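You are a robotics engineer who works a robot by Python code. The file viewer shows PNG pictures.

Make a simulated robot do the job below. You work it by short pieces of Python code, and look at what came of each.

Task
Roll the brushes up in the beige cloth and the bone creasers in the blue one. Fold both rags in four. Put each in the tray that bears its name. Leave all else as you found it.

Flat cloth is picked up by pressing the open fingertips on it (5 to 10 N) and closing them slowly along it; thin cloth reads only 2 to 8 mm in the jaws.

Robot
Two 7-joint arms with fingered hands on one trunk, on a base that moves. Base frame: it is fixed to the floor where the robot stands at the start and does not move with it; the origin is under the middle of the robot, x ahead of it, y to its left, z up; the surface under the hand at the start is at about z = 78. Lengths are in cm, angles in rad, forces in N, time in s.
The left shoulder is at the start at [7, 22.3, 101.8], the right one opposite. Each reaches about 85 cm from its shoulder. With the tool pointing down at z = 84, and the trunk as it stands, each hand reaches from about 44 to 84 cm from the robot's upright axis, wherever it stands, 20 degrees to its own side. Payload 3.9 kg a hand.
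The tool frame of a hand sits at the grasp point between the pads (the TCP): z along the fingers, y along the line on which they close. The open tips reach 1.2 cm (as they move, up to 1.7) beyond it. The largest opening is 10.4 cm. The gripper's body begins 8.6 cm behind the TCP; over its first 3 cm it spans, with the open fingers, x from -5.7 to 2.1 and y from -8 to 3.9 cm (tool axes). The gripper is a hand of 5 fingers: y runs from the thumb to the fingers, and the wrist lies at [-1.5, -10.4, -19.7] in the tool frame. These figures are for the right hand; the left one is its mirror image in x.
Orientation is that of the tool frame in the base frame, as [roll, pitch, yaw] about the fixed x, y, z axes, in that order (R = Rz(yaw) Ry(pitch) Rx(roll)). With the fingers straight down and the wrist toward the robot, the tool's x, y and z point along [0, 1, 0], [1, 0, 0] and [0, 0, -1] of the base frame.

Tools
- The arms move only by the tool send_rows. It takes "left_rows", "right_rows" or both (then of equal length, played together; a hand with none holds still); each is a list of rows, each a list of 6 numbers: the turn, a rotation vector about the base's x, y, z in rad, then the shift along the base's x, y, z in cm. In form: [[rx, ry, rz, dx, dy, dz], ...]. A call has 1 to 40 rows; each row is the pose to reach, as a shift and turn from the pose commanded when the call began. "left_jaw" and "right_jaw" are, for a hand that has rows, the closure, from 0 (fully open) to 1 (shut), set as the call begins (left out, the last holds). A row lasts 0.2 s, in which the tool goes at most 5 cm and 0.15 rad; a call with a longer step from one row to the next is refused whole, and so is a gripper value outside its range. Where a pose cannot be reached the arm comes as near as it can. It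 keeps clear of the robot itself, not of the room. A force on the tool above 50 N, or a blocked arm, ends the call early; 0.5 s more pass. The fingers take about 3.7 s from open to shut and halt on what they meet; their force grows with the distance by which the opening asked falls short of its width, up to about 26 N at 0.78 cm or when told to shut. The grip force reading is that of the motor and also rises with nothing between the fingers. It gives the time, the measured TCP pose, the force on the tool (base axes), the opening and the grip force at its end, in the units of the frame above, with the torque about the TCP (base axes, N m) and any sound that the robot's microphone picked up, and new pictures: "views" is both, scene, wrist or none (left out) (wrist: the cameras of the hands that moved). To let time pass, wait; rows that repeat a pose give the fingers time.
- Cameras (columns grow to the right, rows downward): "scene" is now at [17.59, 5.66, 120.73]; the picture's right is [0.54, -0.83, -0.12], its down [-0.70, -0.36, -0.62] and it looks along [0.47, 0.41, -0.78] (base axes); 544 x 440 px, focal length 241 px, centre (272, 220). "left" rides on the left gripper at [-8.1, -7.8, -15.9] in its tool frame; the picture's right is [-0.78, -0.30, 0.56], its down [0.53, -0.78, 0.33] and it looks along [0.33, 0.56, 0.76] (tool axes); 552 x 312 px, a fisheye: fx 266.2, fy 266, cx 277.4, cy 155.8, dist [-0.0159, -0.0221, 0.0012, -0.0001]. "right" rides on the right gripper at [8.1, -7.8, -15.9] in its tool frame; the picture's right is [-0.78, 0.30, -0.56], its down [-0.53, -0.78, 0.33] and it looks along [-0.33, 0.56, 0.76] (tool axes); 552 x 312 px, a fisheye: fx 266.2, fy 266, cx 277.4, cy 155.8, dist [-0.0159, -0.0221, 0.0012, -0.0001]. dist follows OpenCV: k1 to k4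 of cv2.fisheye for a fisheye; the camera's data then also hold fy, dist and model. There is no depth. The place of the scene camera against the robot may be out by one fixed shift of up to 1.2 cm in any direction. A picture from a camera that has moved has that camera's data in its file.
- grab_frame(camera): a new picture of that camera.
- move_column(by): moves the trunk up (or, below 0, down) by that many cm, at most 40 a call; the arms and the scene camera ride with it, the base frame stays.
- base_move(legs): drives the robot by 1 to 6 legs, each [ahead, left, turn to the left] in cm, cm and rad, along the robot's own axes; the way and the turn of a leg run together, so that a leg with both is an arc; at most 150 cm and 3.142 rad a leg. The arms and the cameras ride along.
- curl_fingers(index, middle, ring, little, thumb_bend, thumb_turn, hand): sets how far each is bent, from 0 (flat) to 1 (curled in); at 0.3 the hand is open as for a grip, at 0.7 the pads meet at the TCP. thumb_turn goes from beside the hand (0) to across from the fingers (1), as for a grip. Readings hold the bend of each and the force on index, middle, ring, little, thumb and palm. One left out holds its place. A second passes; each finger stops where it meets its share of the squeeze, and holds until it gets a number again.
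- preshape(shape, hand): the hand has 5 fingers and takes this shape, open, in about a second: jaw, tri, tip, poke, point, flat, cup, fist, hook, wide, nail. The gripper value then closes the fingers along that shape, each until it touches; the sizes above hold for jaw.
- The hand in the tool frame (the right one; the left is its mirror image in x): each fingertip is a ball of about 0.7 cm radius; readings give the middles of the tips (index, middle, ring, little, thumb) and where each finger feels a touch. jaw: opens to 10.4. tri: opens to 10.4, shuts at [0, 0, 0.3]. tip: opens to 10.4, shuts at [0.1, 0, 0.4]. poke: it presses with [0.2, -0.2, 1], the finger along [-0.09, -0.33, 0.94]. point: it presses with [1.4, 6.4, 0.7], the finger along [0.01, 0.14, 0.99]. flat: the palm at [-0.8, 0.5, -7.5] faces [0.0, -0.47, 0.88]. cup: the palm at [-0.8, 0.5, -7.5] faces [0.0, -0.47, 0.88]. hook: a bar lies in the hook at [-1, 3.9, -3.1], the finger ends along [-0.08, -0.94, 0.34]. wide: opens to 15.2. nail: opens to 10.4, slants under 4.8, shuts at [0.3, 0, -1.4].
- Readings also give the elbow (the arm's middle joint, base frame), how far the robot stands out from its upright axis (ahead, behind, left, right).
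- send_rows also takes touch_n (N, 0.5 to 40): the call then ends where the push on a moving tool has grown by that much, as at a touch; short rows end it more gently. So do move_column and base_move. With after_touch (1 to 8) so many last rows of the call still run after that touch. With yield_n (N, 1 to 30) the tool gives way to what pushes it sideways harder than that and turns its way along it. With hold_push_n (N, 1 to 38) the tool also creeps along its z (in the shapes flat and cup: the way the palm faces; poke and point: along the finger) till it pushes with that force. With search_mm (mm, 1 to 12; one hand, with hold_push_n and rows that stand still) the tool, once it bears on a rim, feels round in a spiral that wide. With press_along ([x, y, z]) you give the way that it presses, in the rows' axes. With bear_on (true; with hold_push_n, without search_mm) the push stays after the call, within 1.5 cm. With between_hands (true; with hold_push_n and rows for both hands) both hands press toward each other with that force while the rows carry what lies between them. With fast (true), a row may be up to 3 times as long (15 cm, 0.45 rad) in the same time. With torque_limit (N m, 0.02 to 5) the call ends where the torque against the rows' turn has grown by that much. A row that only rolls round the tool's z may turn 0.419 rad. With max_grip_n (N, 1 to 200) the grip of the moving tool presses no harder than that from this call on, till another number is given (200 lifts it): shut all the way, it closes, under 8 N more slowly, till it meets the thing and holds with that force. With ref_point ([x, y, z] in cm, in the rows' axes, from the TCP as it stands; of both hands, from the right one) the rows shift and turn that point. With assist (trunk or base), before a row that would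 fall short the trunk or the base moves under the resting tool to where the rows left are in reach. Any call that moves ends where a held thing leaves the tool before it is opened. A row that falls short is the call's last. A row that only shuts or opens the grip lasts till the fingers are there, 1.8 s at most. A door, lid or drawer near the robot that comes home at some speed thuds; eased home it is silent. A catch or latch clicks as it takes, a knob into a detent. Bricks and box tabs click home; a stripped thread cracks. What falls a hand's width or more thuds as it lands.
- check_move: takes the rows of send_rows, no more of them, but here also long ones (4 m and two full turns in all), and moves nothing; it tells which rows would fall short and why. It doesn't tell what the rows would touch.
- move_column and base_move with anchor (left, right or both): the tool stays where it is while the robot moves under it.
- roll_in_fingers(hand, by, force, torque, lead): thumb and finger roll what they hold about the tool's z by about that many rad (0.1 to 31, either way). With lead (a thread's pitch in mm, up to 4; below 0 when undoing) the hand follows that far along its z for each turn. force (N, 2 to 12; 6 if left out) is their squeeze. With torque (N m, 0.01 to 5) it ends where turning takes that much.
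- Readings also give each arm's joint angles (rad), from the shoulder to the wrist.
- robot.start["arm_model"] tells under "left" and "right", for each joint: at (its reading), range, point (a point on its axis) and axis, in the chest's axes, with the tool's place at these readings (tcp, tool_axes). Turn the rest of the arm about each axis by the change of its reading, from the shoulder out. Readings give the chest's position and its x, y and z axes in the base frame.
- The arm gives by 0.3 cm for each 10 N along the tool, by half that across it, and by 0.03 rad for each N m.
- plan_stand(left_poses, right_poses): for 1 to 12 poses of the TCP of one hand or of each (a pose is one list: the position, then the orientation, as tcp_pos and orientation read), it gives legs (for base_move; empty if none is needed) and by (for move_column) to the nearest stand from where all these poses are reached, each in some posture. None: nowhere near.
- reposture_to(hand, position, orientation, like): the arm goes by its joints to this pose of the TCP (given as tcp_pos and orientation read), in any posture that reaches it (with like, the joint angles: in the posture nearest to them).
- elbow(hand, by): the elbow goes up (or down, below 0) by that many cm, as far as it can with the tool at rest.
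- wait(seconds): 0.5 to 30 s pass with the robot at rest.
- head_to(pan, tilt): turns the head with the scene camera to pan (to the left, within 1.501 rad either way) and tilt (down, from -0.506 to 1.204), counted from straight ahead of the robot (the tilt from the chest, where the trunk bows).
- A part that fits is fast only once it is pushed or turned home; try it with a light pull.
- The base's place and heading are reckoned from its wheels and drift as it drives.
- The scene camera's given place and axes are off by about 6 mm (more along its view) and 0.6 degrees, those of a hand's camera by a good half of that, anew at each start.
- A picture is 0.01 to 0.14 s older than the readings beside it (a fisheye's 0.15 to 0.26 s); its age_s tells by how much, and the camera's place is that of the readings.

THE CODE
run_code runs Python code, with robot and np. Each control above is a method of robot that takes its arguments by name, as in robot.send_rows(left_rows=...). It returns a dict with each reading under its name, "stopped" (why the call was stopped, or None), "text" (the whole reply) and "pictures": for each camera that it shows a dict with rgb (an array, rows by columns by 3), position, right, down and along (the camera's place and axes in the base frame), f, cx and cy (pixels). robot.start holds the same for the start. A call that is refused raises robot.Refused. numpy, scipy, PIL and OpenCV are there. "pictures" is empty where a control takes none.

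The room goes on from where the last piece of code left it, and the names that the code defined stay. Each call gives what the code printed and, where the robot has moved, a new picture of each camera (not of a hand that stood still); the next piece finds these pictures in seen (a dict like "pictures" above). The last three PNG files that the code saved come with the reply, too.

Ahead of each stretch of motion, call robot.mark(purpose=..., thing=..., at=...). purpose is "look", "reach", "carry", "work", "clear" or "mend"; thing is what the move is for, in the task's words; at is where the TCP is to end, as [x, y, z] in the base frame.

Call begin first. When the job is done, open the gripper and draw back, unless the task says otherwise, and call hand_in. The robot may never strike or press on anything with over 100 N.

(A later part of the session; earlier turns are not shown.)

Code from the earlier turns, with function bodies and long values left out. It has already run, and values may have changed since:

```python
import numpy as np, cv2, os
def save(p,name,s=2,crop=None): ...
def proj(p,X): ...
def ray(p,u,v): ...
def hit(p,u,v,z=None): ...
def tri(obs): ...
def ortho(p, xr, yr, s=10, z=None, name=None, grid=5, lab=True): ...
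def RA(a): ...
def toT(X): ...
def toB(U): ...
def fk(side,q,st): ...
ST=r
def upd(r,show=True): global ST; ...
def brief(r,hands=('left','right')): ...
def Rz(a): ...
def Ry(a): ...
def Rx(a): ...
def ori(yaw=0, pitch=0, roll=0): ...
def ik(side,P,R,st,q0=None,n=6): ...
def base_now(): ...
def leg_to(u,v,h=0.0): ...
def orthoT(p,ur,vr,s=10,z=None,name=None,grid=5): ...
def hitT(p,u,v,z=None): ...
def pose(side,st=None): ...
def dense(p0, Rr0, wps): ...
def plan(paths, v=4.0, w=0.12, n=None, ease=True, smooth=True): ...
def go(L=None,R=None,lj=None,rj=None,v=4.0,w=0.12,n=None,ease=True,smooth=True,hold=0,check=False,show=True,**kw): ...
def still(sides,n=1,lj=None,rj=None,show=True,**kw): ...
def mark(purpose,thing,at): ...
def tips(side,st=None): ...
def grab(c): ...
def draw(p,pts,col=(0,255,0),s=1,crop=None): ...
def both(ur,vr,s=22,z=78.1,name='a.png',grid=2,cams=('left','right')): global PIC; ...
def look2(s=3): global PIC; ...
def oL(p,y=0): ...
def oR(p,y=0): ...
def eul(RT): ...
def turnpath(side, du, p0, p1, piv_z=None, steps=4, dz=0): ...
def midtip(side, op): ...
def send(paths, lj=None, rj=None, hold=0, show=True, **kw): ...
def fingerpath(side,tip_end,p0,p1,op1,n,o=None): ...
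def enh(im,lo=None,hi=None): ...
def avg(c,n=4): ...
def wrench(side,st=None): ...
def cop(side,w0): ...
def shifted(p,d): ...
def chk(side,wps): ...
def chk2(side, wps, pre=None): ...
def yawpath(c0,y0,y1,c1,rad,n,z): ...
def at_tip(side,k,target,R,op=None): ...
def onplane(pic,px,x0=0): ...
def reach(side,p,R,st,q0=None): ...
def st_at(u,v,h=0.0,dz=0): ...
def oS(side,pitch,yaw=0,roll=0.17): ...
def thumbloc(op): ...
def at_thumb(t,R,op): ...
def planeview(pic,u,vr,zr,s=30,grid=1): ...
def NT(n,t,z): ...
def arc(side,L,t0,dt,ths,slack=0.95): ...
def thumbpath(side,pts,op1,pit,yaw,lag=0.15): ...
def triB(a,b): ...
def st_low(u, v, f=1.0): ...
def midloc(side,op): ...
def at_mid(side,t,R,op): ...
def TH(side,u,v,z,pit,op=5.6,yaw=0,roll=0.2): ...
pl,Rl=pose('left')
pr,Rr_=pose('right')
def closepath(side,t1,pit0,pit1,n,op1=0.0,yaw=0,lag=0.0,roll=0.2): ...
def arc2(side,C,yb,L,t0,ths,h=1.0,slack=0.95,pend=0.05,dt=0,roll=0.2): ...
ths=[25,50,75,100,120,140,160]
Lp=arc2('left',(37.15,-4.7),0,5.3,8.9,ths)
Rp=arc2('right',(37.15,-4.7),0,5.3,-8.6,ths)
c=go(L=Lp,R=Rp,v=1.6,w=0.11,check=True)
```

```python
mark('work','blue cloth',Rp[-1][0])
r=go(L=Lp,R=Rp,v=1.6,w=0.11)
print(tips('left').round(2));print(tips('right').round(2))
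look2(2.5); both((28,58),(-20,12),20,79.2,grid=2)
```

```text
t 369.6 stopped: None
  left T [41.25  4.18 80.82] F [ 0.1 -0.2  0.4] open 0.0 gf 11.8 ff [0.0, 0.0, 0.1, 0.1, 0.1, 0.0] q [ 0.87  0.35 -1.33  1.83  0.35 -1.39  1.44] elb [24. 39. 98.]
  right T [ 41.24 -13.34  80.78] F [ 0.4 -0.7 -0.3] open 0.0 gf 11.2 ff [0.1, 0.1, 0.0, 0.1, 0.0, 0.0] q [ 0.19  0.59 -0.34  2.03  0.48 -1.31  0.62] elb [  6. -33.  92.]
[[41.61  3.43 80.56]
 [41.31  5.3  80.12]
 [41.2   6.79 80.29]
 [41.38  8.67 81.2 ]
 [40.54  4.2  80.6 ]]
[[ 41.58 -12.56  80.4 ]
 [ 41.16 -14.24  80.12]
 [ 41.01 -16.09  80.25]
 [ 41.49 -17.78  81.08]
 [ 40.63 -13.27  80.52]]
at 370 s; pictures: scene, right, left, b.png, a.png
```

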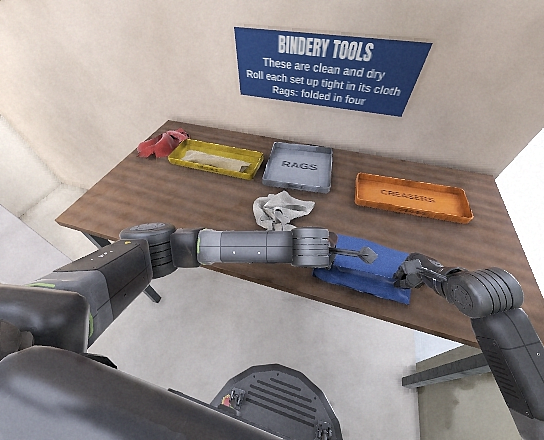

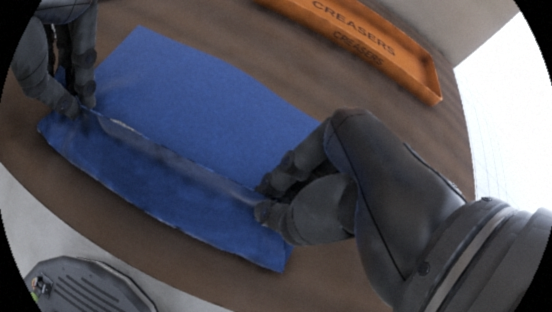

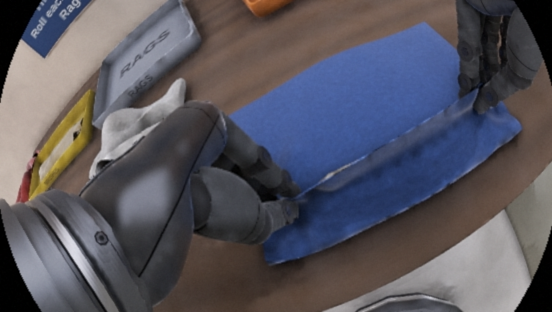

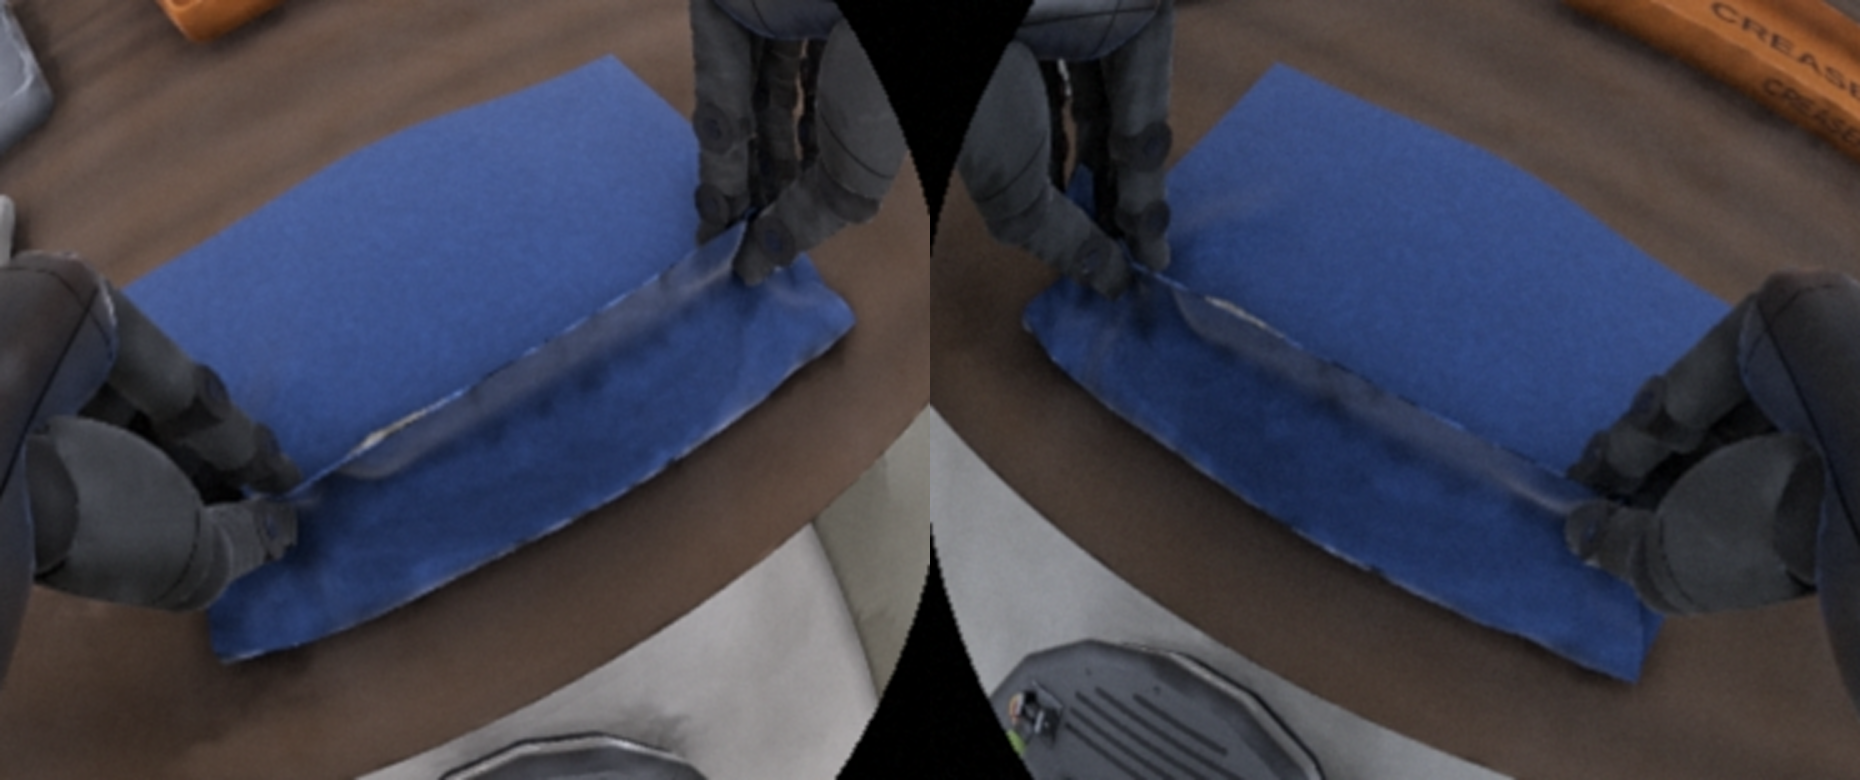

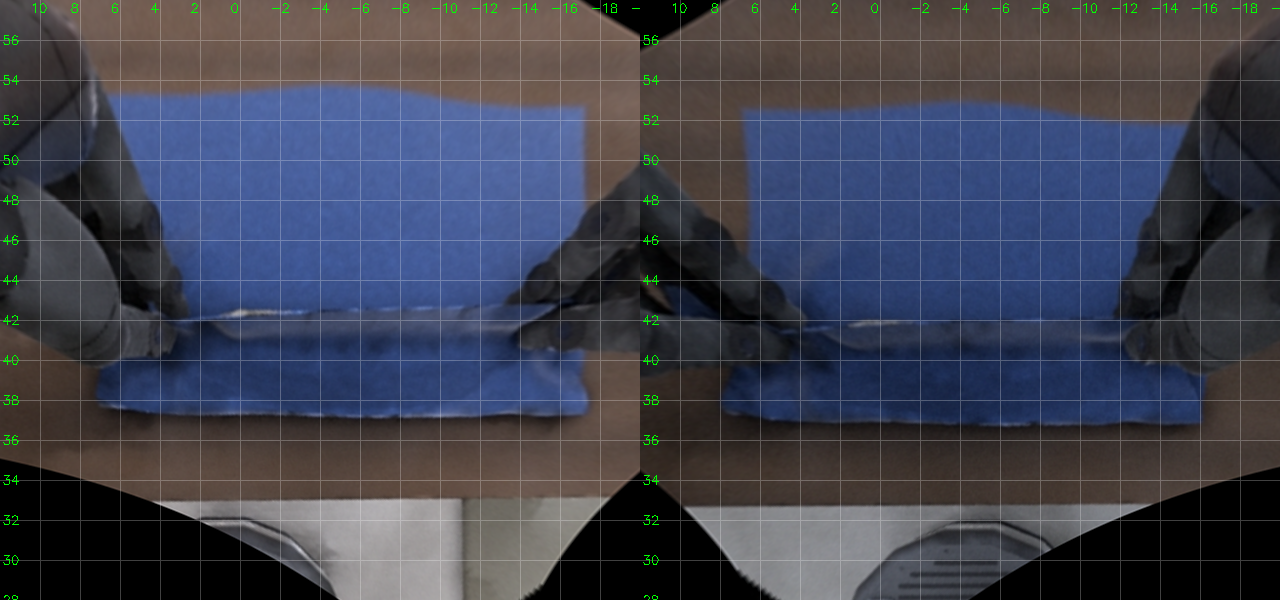

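```python
def thumbpath(side,pts,op1,pit,yaw,lag=0.15,roll=0.2):
    op0=ST[side+'_opening']; out=[]
    for k,t in enumerate(pts,1):
        op=min(op1,op0+2.8*max(0,0.2*k-lag)); R=oS(side,pit[k-1],yaw,roll); out.append((at_thumb(t,R,op),R))
    return out
pit=np.linspace(0.03,-0.2,8)
uz=((40.5,80.55),(40.5,80.5),(40.7,80.3),(41.2,80.15),(41.9,80.0),(42.6,79.7),(43.2,79.4),(43.8,79.3))
send({'left':thumbpath('left',[(u,4.2,z) for u,z in uz],2.9,pit,0),'right':thumbpath('right',[(u,-13.3,z) for u,z in uz],2.9,pit,0)},lj=0.72,rj=0.72)
pl,Rl=pose('left'); pr,Rr_=pose('right')
G=np.array([39.6,-3.8,82.0]); RG=ori(0,0,0.03)
mark('reach','bone creasers in the blue cloth',G-[0,0,2.8])
Lp=[(pl+[0,0.5,3],Rl),(np.array([42,15,86.5]),ori(-0.2,0,-0.1)),(np.array([41,19,87.]),ori(-0.3,0,-0.1))]
Rp=[(pr+[0,0,3],Rr_),(G+[1.5,-2.5,1.5],ori(0,0,0.08)),(G,RG)]
r=go(L=Lp,R=Rp,rj=0.42,v=[2.5,4,2.2])
print(tips('right').round(2))
look2(2.5); both((28,58),(-20,12),20,79.2,grid=2)
```

```text
t 371.7 stopped: None
  left T [45.81  4.33 80.06] F [-0.   0.3  0.4] open 2.87 gf 0.0 ff [0.0, 0.0, 0.1, 0.0, 0.1, 0.0] q [ 0.85  0.35 -1.39  1.76  0.06 -1.24  1.51] elb [23. 39. 98.]
  right T [ 45.84 -13.43  80.05] F [ 0.6 -0.5 -0.2] open 2.97 gf 0.2 ff [0.0, 0.0, 0.1, 0.0, 0.0, 0.0] q [ 0.14  0.55 -0.33  1.95  0.32 -1.    0.58] elb [  5. -32.  91.]
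t 374.5 stopped: None
  left T [41.04 19.02 87.01] F [ 0.2 -0.   0.5] open 2.84 gf 0.1 ff [0.0, 0.0, 0.0, 0.1, 0.0, 0.0] q [ 1.01  0.86 -1.3   2.12  0.66 -1.15  1.04] elb [ 19.  53. 106.]
  right T [39.62 -3.73 82.  ] F [ 0.7 -0.9 -0.2] open 5.87 gf 0.1 ff [0.0, 0.0, 0.1, 0.1, 0.1, 0.0] q [ 0.29  0.35 -0.63  2.1   0.05 -1.57  0.73] elb [ 10. -25.  89.]
[[43.28 -3.18 81.62]
 [43.36 -4.96 81.58]
 [43.34 -6.39 81.96]
 [43.62 -7.9  83.13]
 [35.84 -3.75 81.65]]
at 375 s; pictures: scene, right, left, b.png, a.png
```

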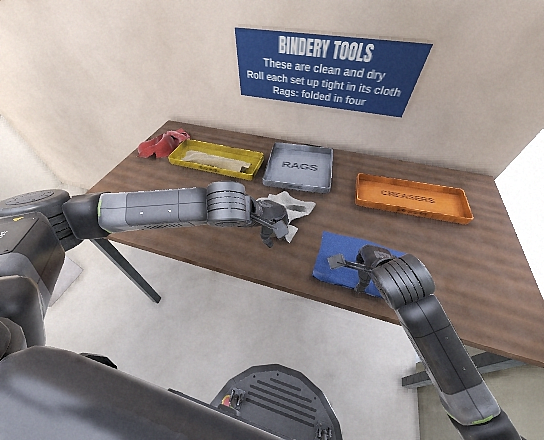

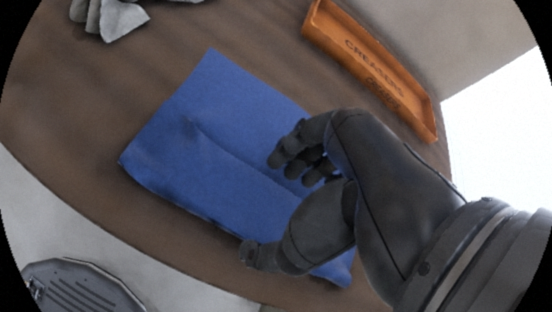

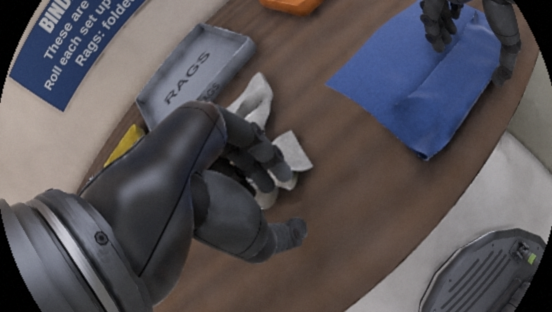

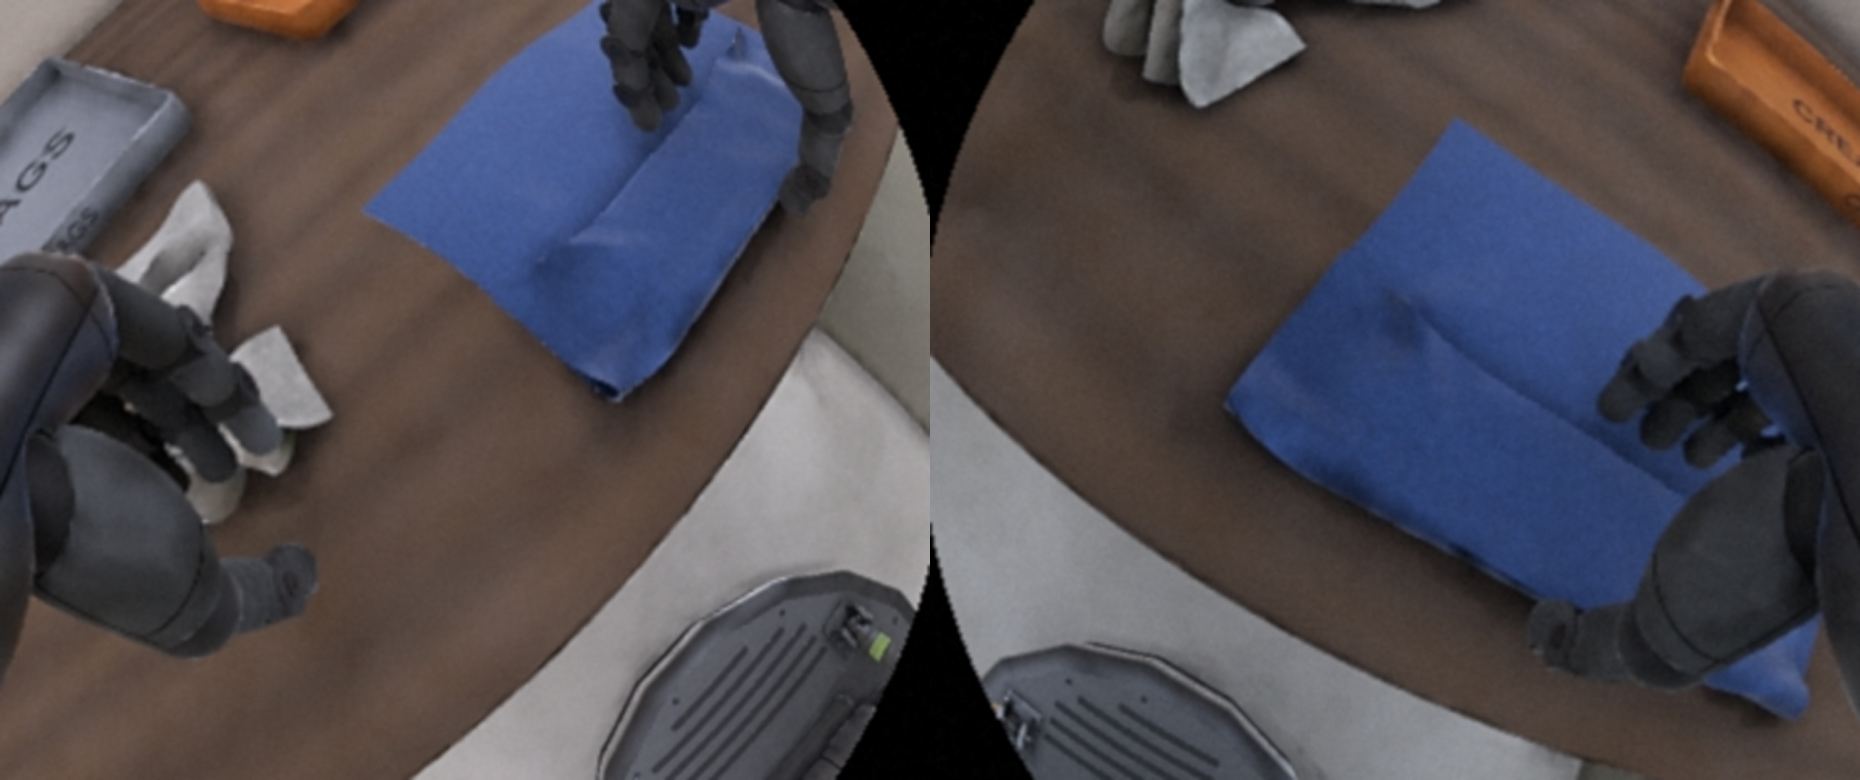

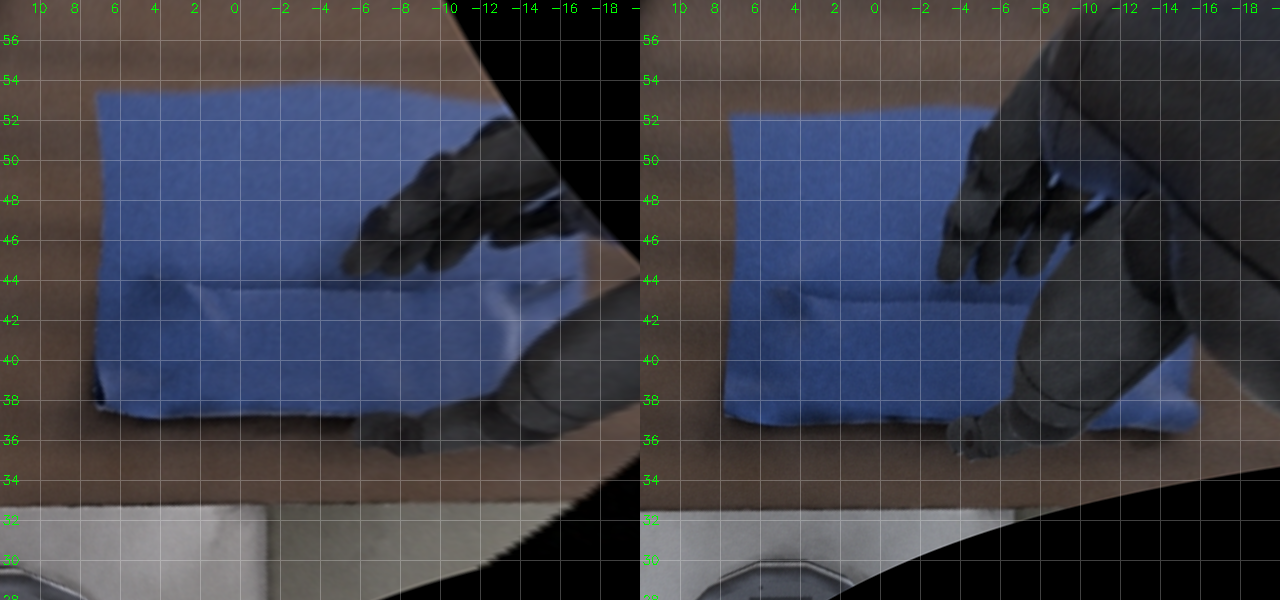

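```python
RG=ori(0,0.01,0.03)
go(R=[(np.array([39.55,-3.8,80.3]),RG),(np.array([39.55,-3.8,79.12]),RG)],v=[1.0,0.5],touch_n=3)
still(['right'],5,rj=0.75,max_grip_n=7)
print(tips('right').round(2),[l for l in ST['text'].split('\n') if 'right_touch' in l])
look2(2.5); both((28,62),(-20,20),18,78.3,grid=2)
```

```text
t 376.1 stopped: None
  right T [39.58 -3.78 79.29] F [ 1.  -0.7  2.4] open 5.87 gf 0.1 ff [0.1, 0.0, 0.0, 0.0, 0.0, 0.0] q [ 0.26  0.36 -0.63  2.04  0.04 -1.49  0.73] elb [  9. -26.  89.]
t 377.8 stopped: None
  right T [39.51 -3.8  79.26] F [ 0.  -1.1  3.5] open 4.55 gf 7.4 ff [0.1, 0.0, 0.0, 0.0, 0.7, 0.0] q [ 0.26  0.36 -0.63  2.04  0.04 -1.49  0.73] elb [  9. -26.  89.]
[[42.39 -3.13 78.85]
 [42.39 -4.85 78.9 ]
 [42.35 -6.57 79.18]
 [42.14 -8.04 80.28]
 [36.23 -3.71 78.94]] ['right_touch: [-, -, -, -, [0.14, -2.57, 0.28]]']
at 378 s; pictures: scene, right, b.png, a.png
```

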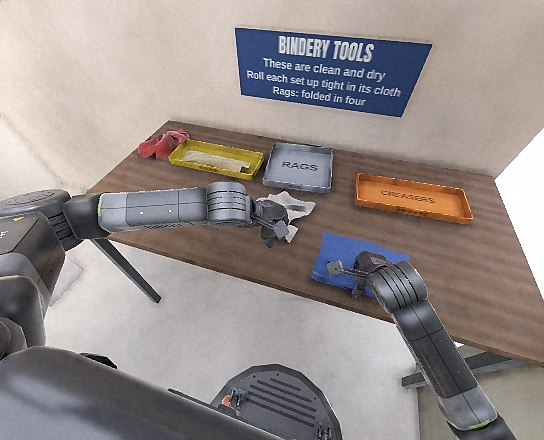

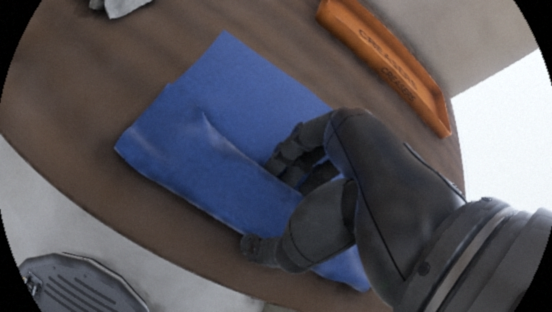

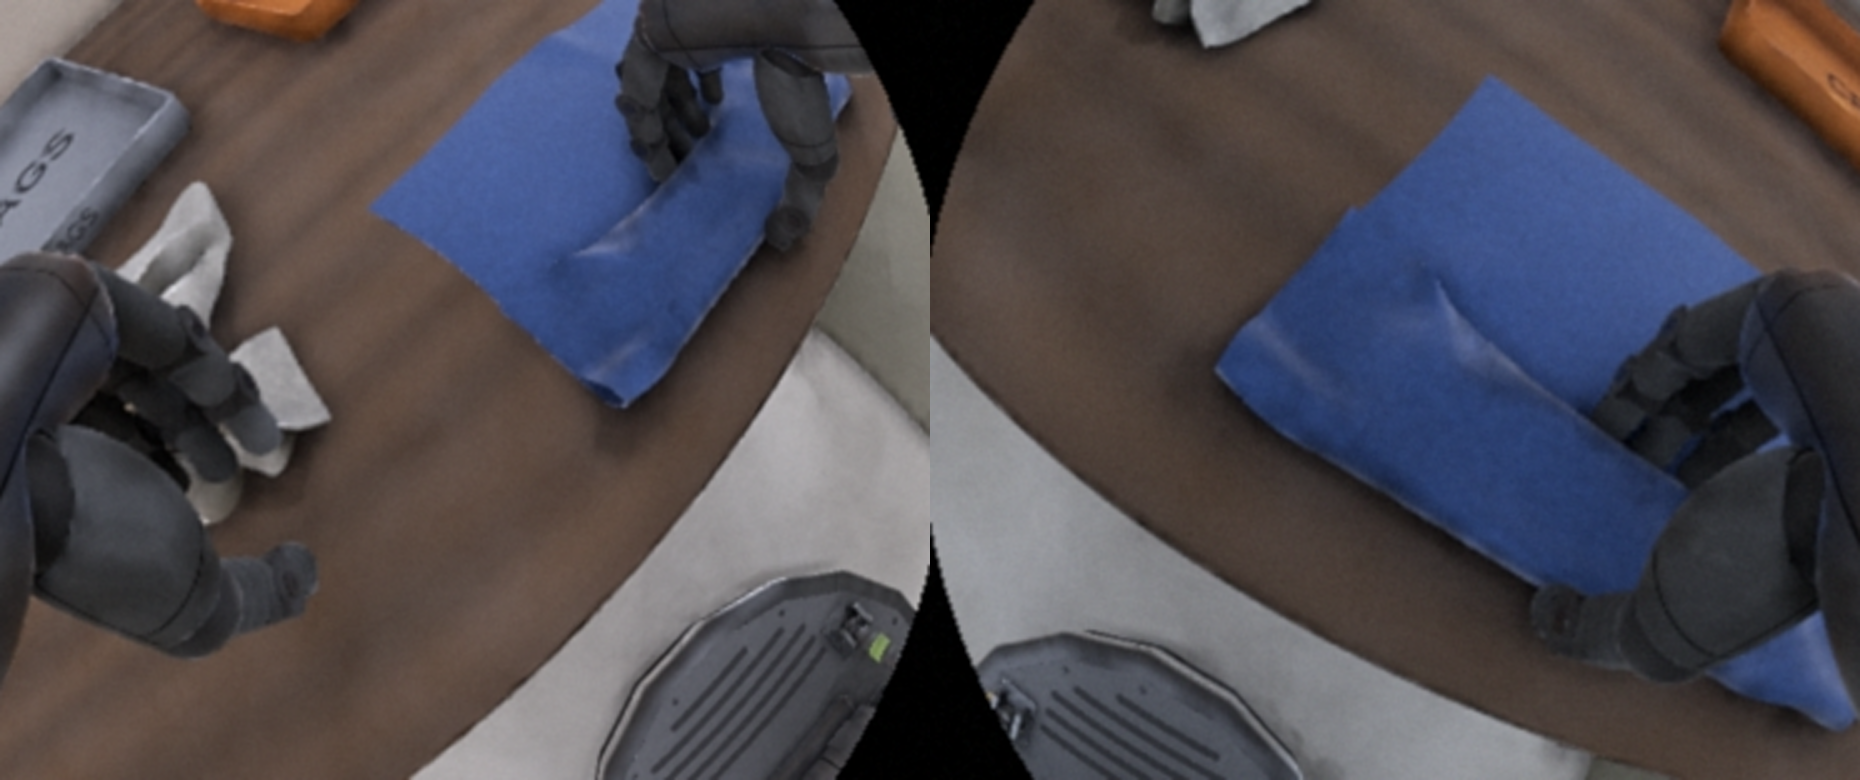

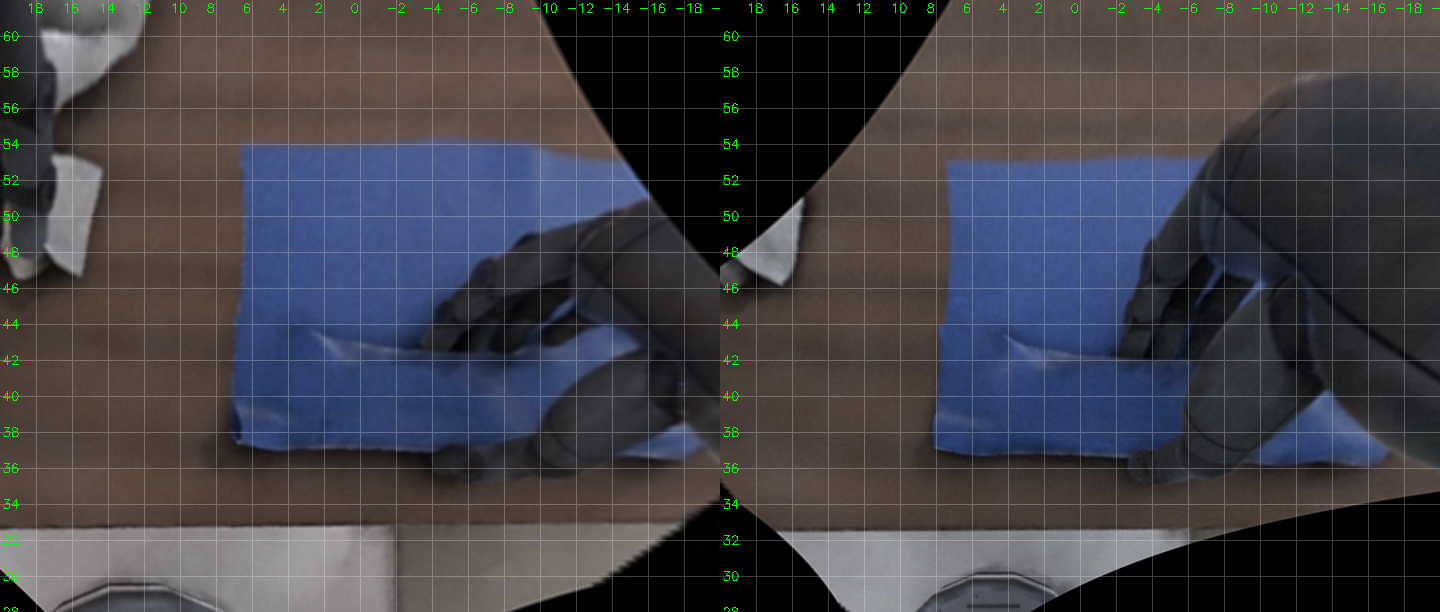

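```python
mark('work','bone creasers in the blue cloth',(44,-3,79.2))
z=79.2
path=[((39.2,-3.9,z),ori(0.3,0.01,0.03)),((39,-4.6,z),ori(0.9,0.01,0.03)),((39,-5.5,z),ori(1.6,0.01,0.03))]
c=go(R=path,v=1.2,w=0.1,check=True)
if 'every row' in c['text']:
    go(R=path,v=1.2,w=0.1)
    look2(2.5); both((24,62),(-20,20),18,78.3,grid=2)
```

```text
20 rows: every row is in reach
right fingertips at the last pose, as now bent (base frame): [[37.9, 6.1, 78.7], [39.6, 6.6, 78.7], [41.3, 6.9, 78.9], [42.7, 7.1, 80.1], [40.0, 0.3, 78.8]]
t 382.2 stopped: None
  right T [39.12 -5.49 79.25] F [ 1.4 -0.3  4.1] open 4.55 gf 6.6 ff [0.0, 0.1, 0.0, 0.0, 0.6, 0.0] q [ 0.64  0.63 -0.79  1.65  1.38 -1.31 -0.96] elb [ 17. -33.  97.]
at 382 s; pictures: scene, right, b.png, a.png
```

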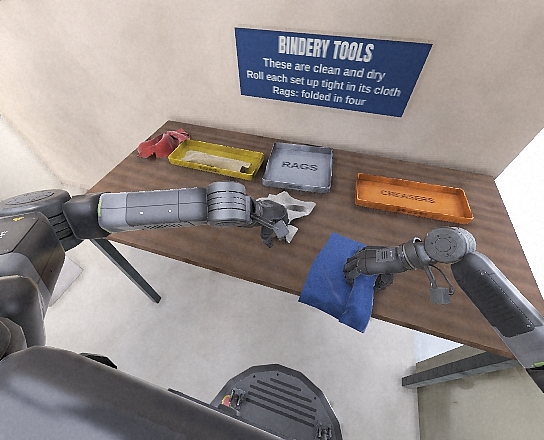

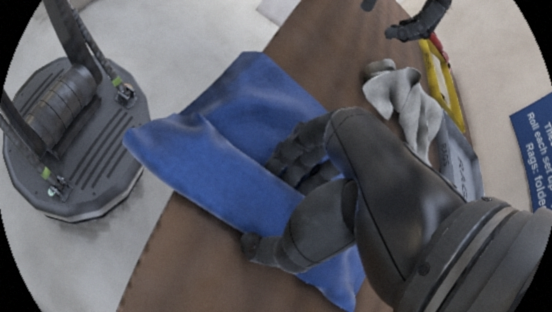

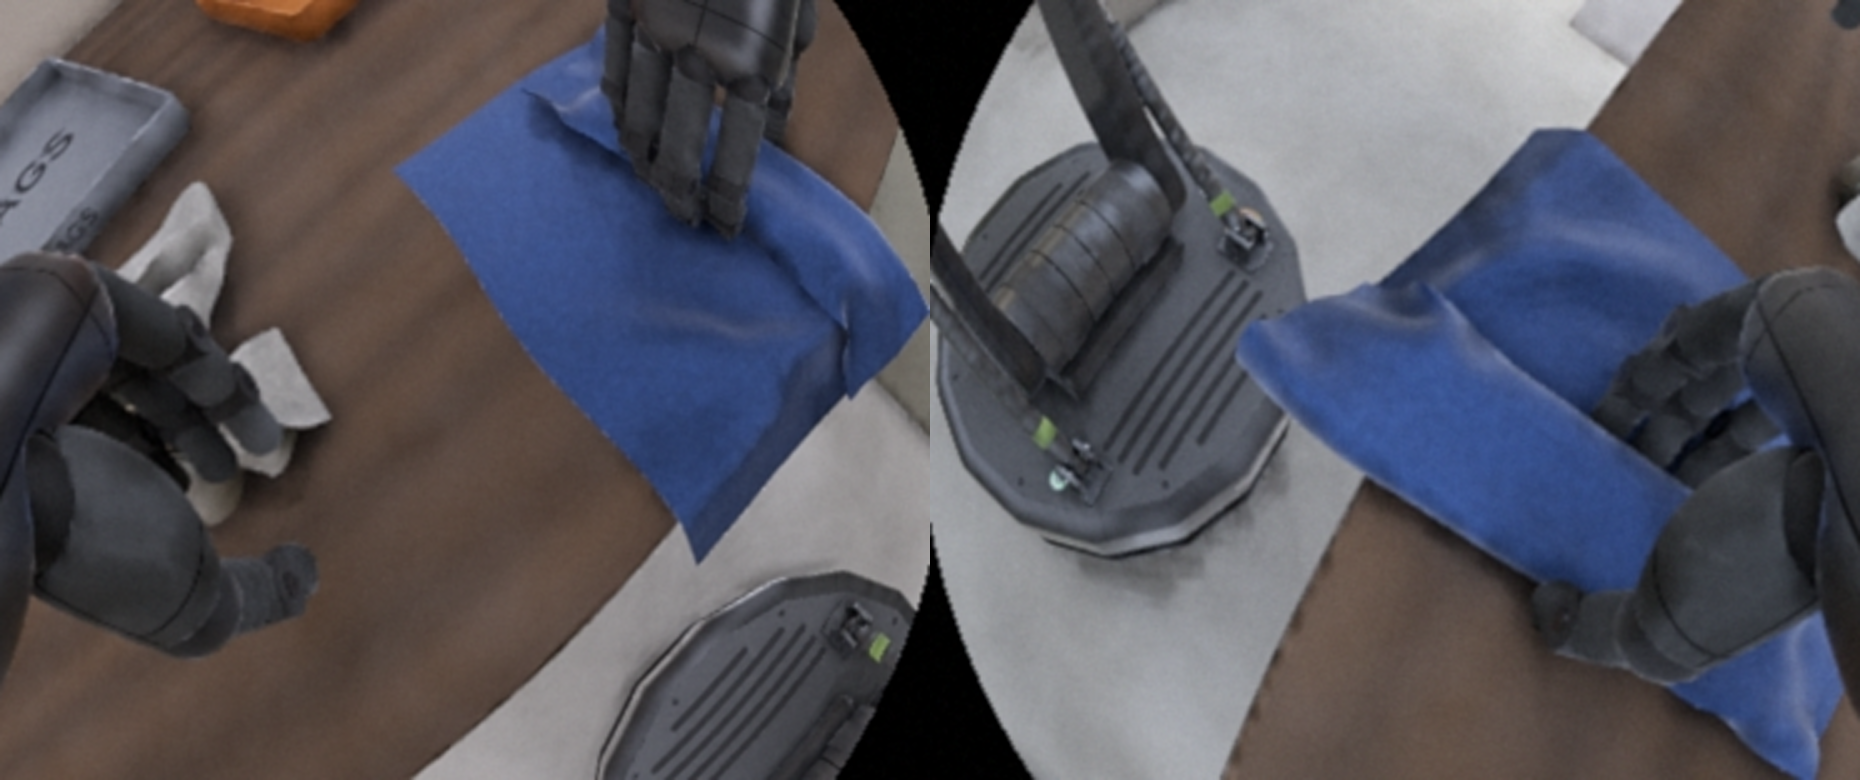

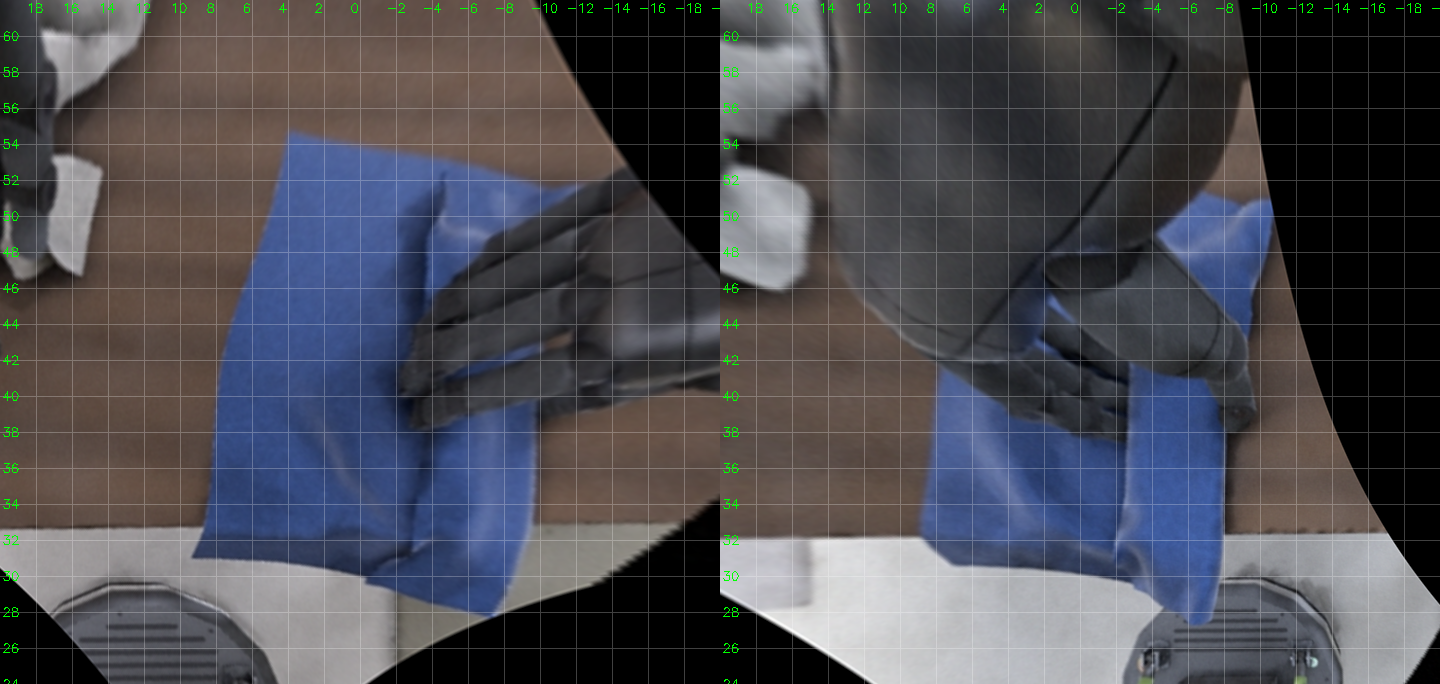

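```python
z=79.25
path=[((38.6,-5.3,z),ori(2.1,0.01,0.03)),((37.6,-4.5,z),ori(2.65,0.01,0.03)),((36.8,-3.8,z),ori(3.1,0.01,0.03)),((36.8,-3.5,z),ori(3.36,0.01,0.03)),((39.5,-3.5,z),ori(3.3,0.01,0.03)),((42.5,-3.5,z),ori(3.18,0.01,0.03))]
c=go(R=path,v=1.2,w=0.1,check=True)
if 'every row' in c['text']:
    go(R=path,v=1.2,w=0.1)
    look2(2.5); both((24,54),(-22,14),20,78.3,grid=2)
    PS=avg('scene',4); save(PS,'s.png',7,(290,230,420,340))
```

```text
27 rows: every row is in reach
right fingertips at the last pose, as now bent (base frame): [[39.4, 4.8, 78.6], [39.0, 6.5, 78.7], [38.7, 8.2, 78.9], [38.5, 9.6, 80.1], [45.2, 6.8, 78.8]]
t 388.0 stopped: None
  right T [42.3  -3.47 79.23] F [-1.6 -0.2  5.7] open 4.55 gf 6.9 ff [0.5, 0.1, 0.0, 0.0, 0.6, 0.1] q [ 1.24  0.21 -1.56  0.96  1.71 -1.82 -2.39] elb [ 30. -20. 107.]
at 389 s; pictures: scene, right, b.png, a.png, s.png
```

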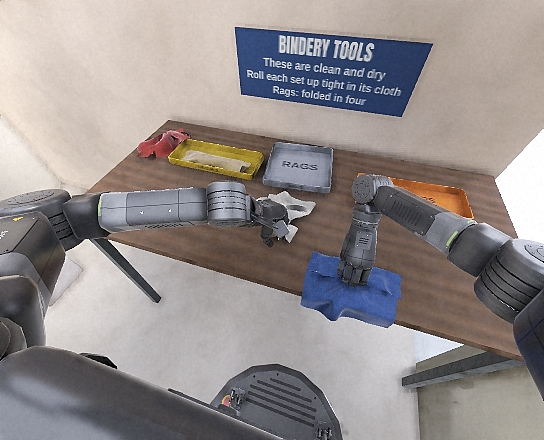

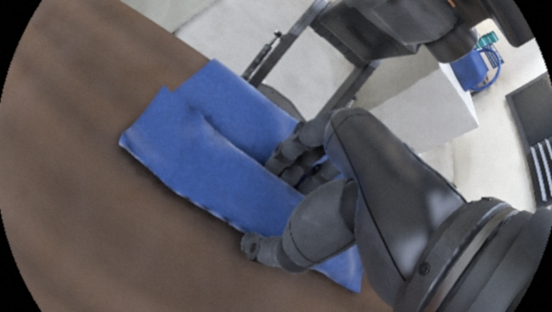

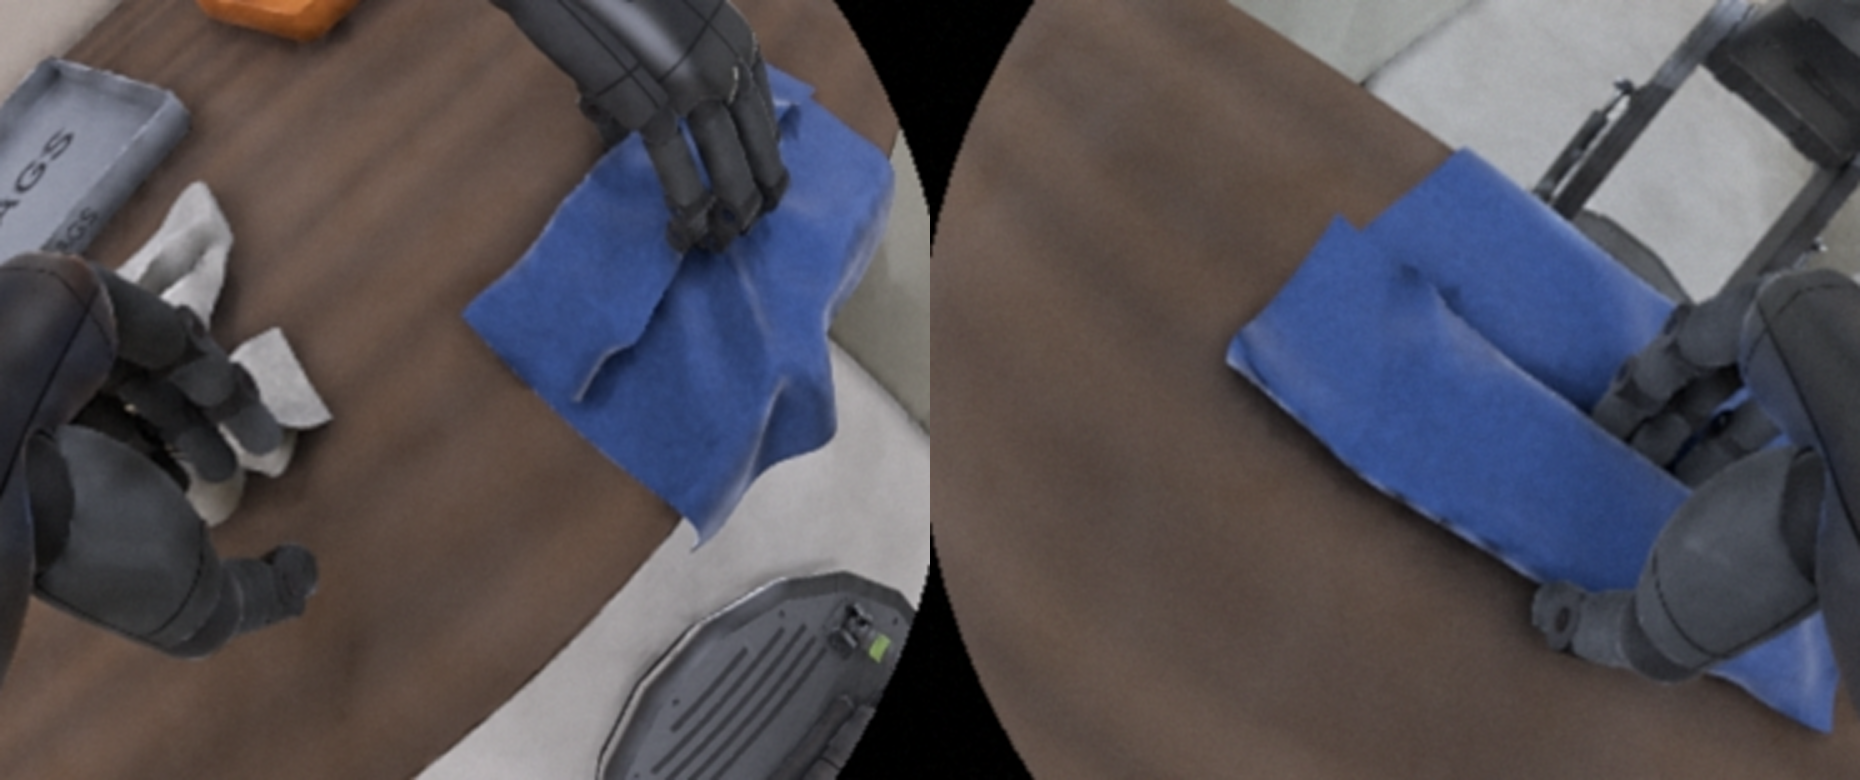

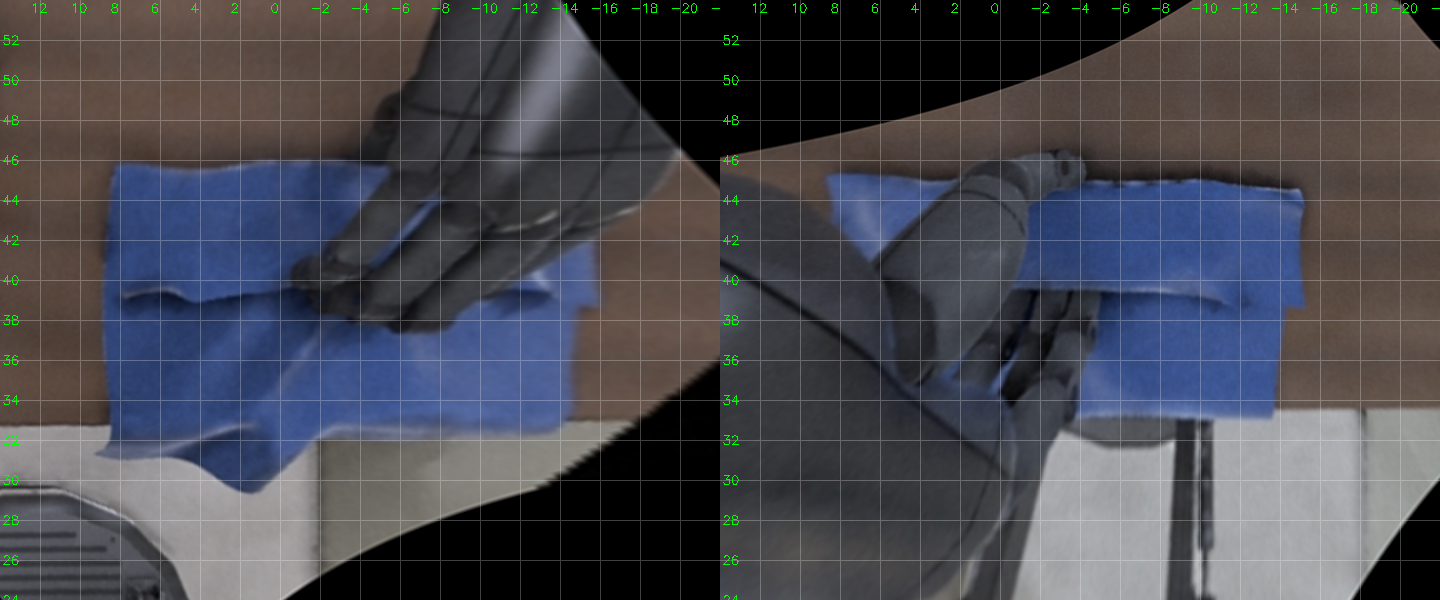

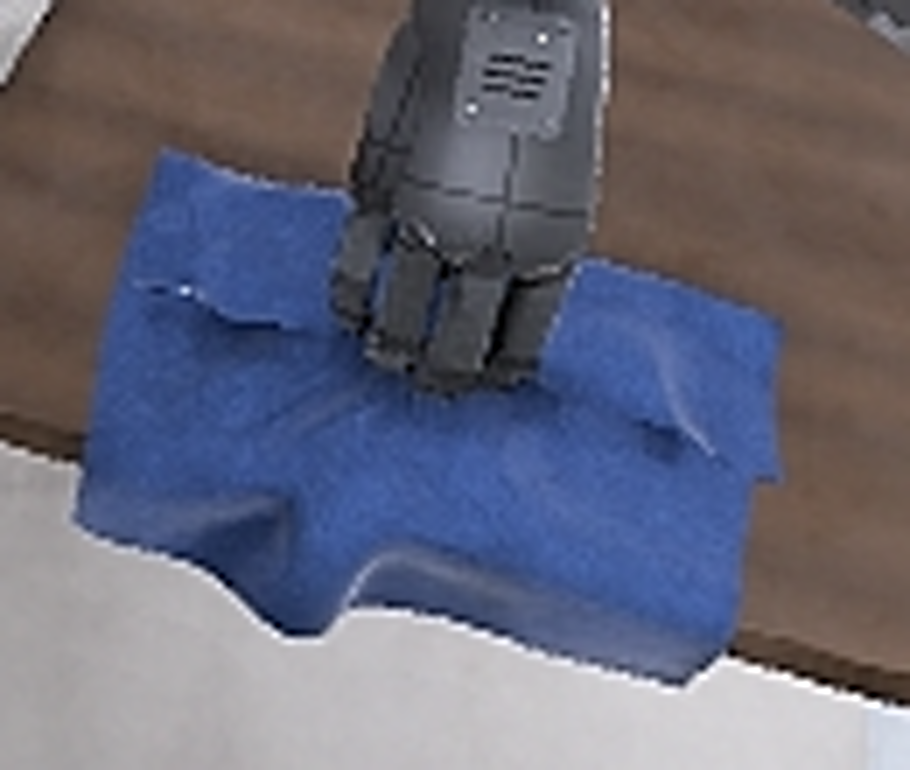

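```python
go(R=[((44.15,-3.5,79.3),ori(3.16,0.01,0.03))],v=0.7)
mark('clear','bone creasers in the blue cloth',(42,-7,85))
pr,Rr_=pose('right')
Rp=[(pr+[0,0,0.35],Rr_),(pr+[0,0,4.5],Rr_),(np.array([44,-4,85.]),ori(2.2,0,0.03)),(np.array([43,-5,85.]),ori(1.2,0,0.05))]
r=go(R=Rp,v=[0.15,2.5,4,4],w=0.145,ease=False,rj=0.44,max_grip_n=12)
PS=avg('scene',4); save(PS,'s.png',7,(290,230,420,340))
```

```text
t 390.2 stopped: None
  right T [44.23 -3.49 79.26] F [-0.7 -0.5  3.6] open 4.55 gf 6.7 ff [0.4, 0.1, 0.1, 0.0, 0.6, 0.0] q [ 1.25  0.17 -1.54  0.84  1.7  -1.82 -2.45] elb [ 31. -19. 107.]
t 395.0 stopped: None
  right T [43.1  -5.05 84.8 ] F [ 1.1 -0.2  0. ] open 5.84 gf 0.1 ff [0.0, 0.1, 0.1, 0.0, 0.0, 0.0] q [ 1.15  0.83 -1.4   1.73  1.53 -0.86 -0.4 ] elb [ 22. -38. 109.]
at 395 s; pictures: scene, right, s.png
```

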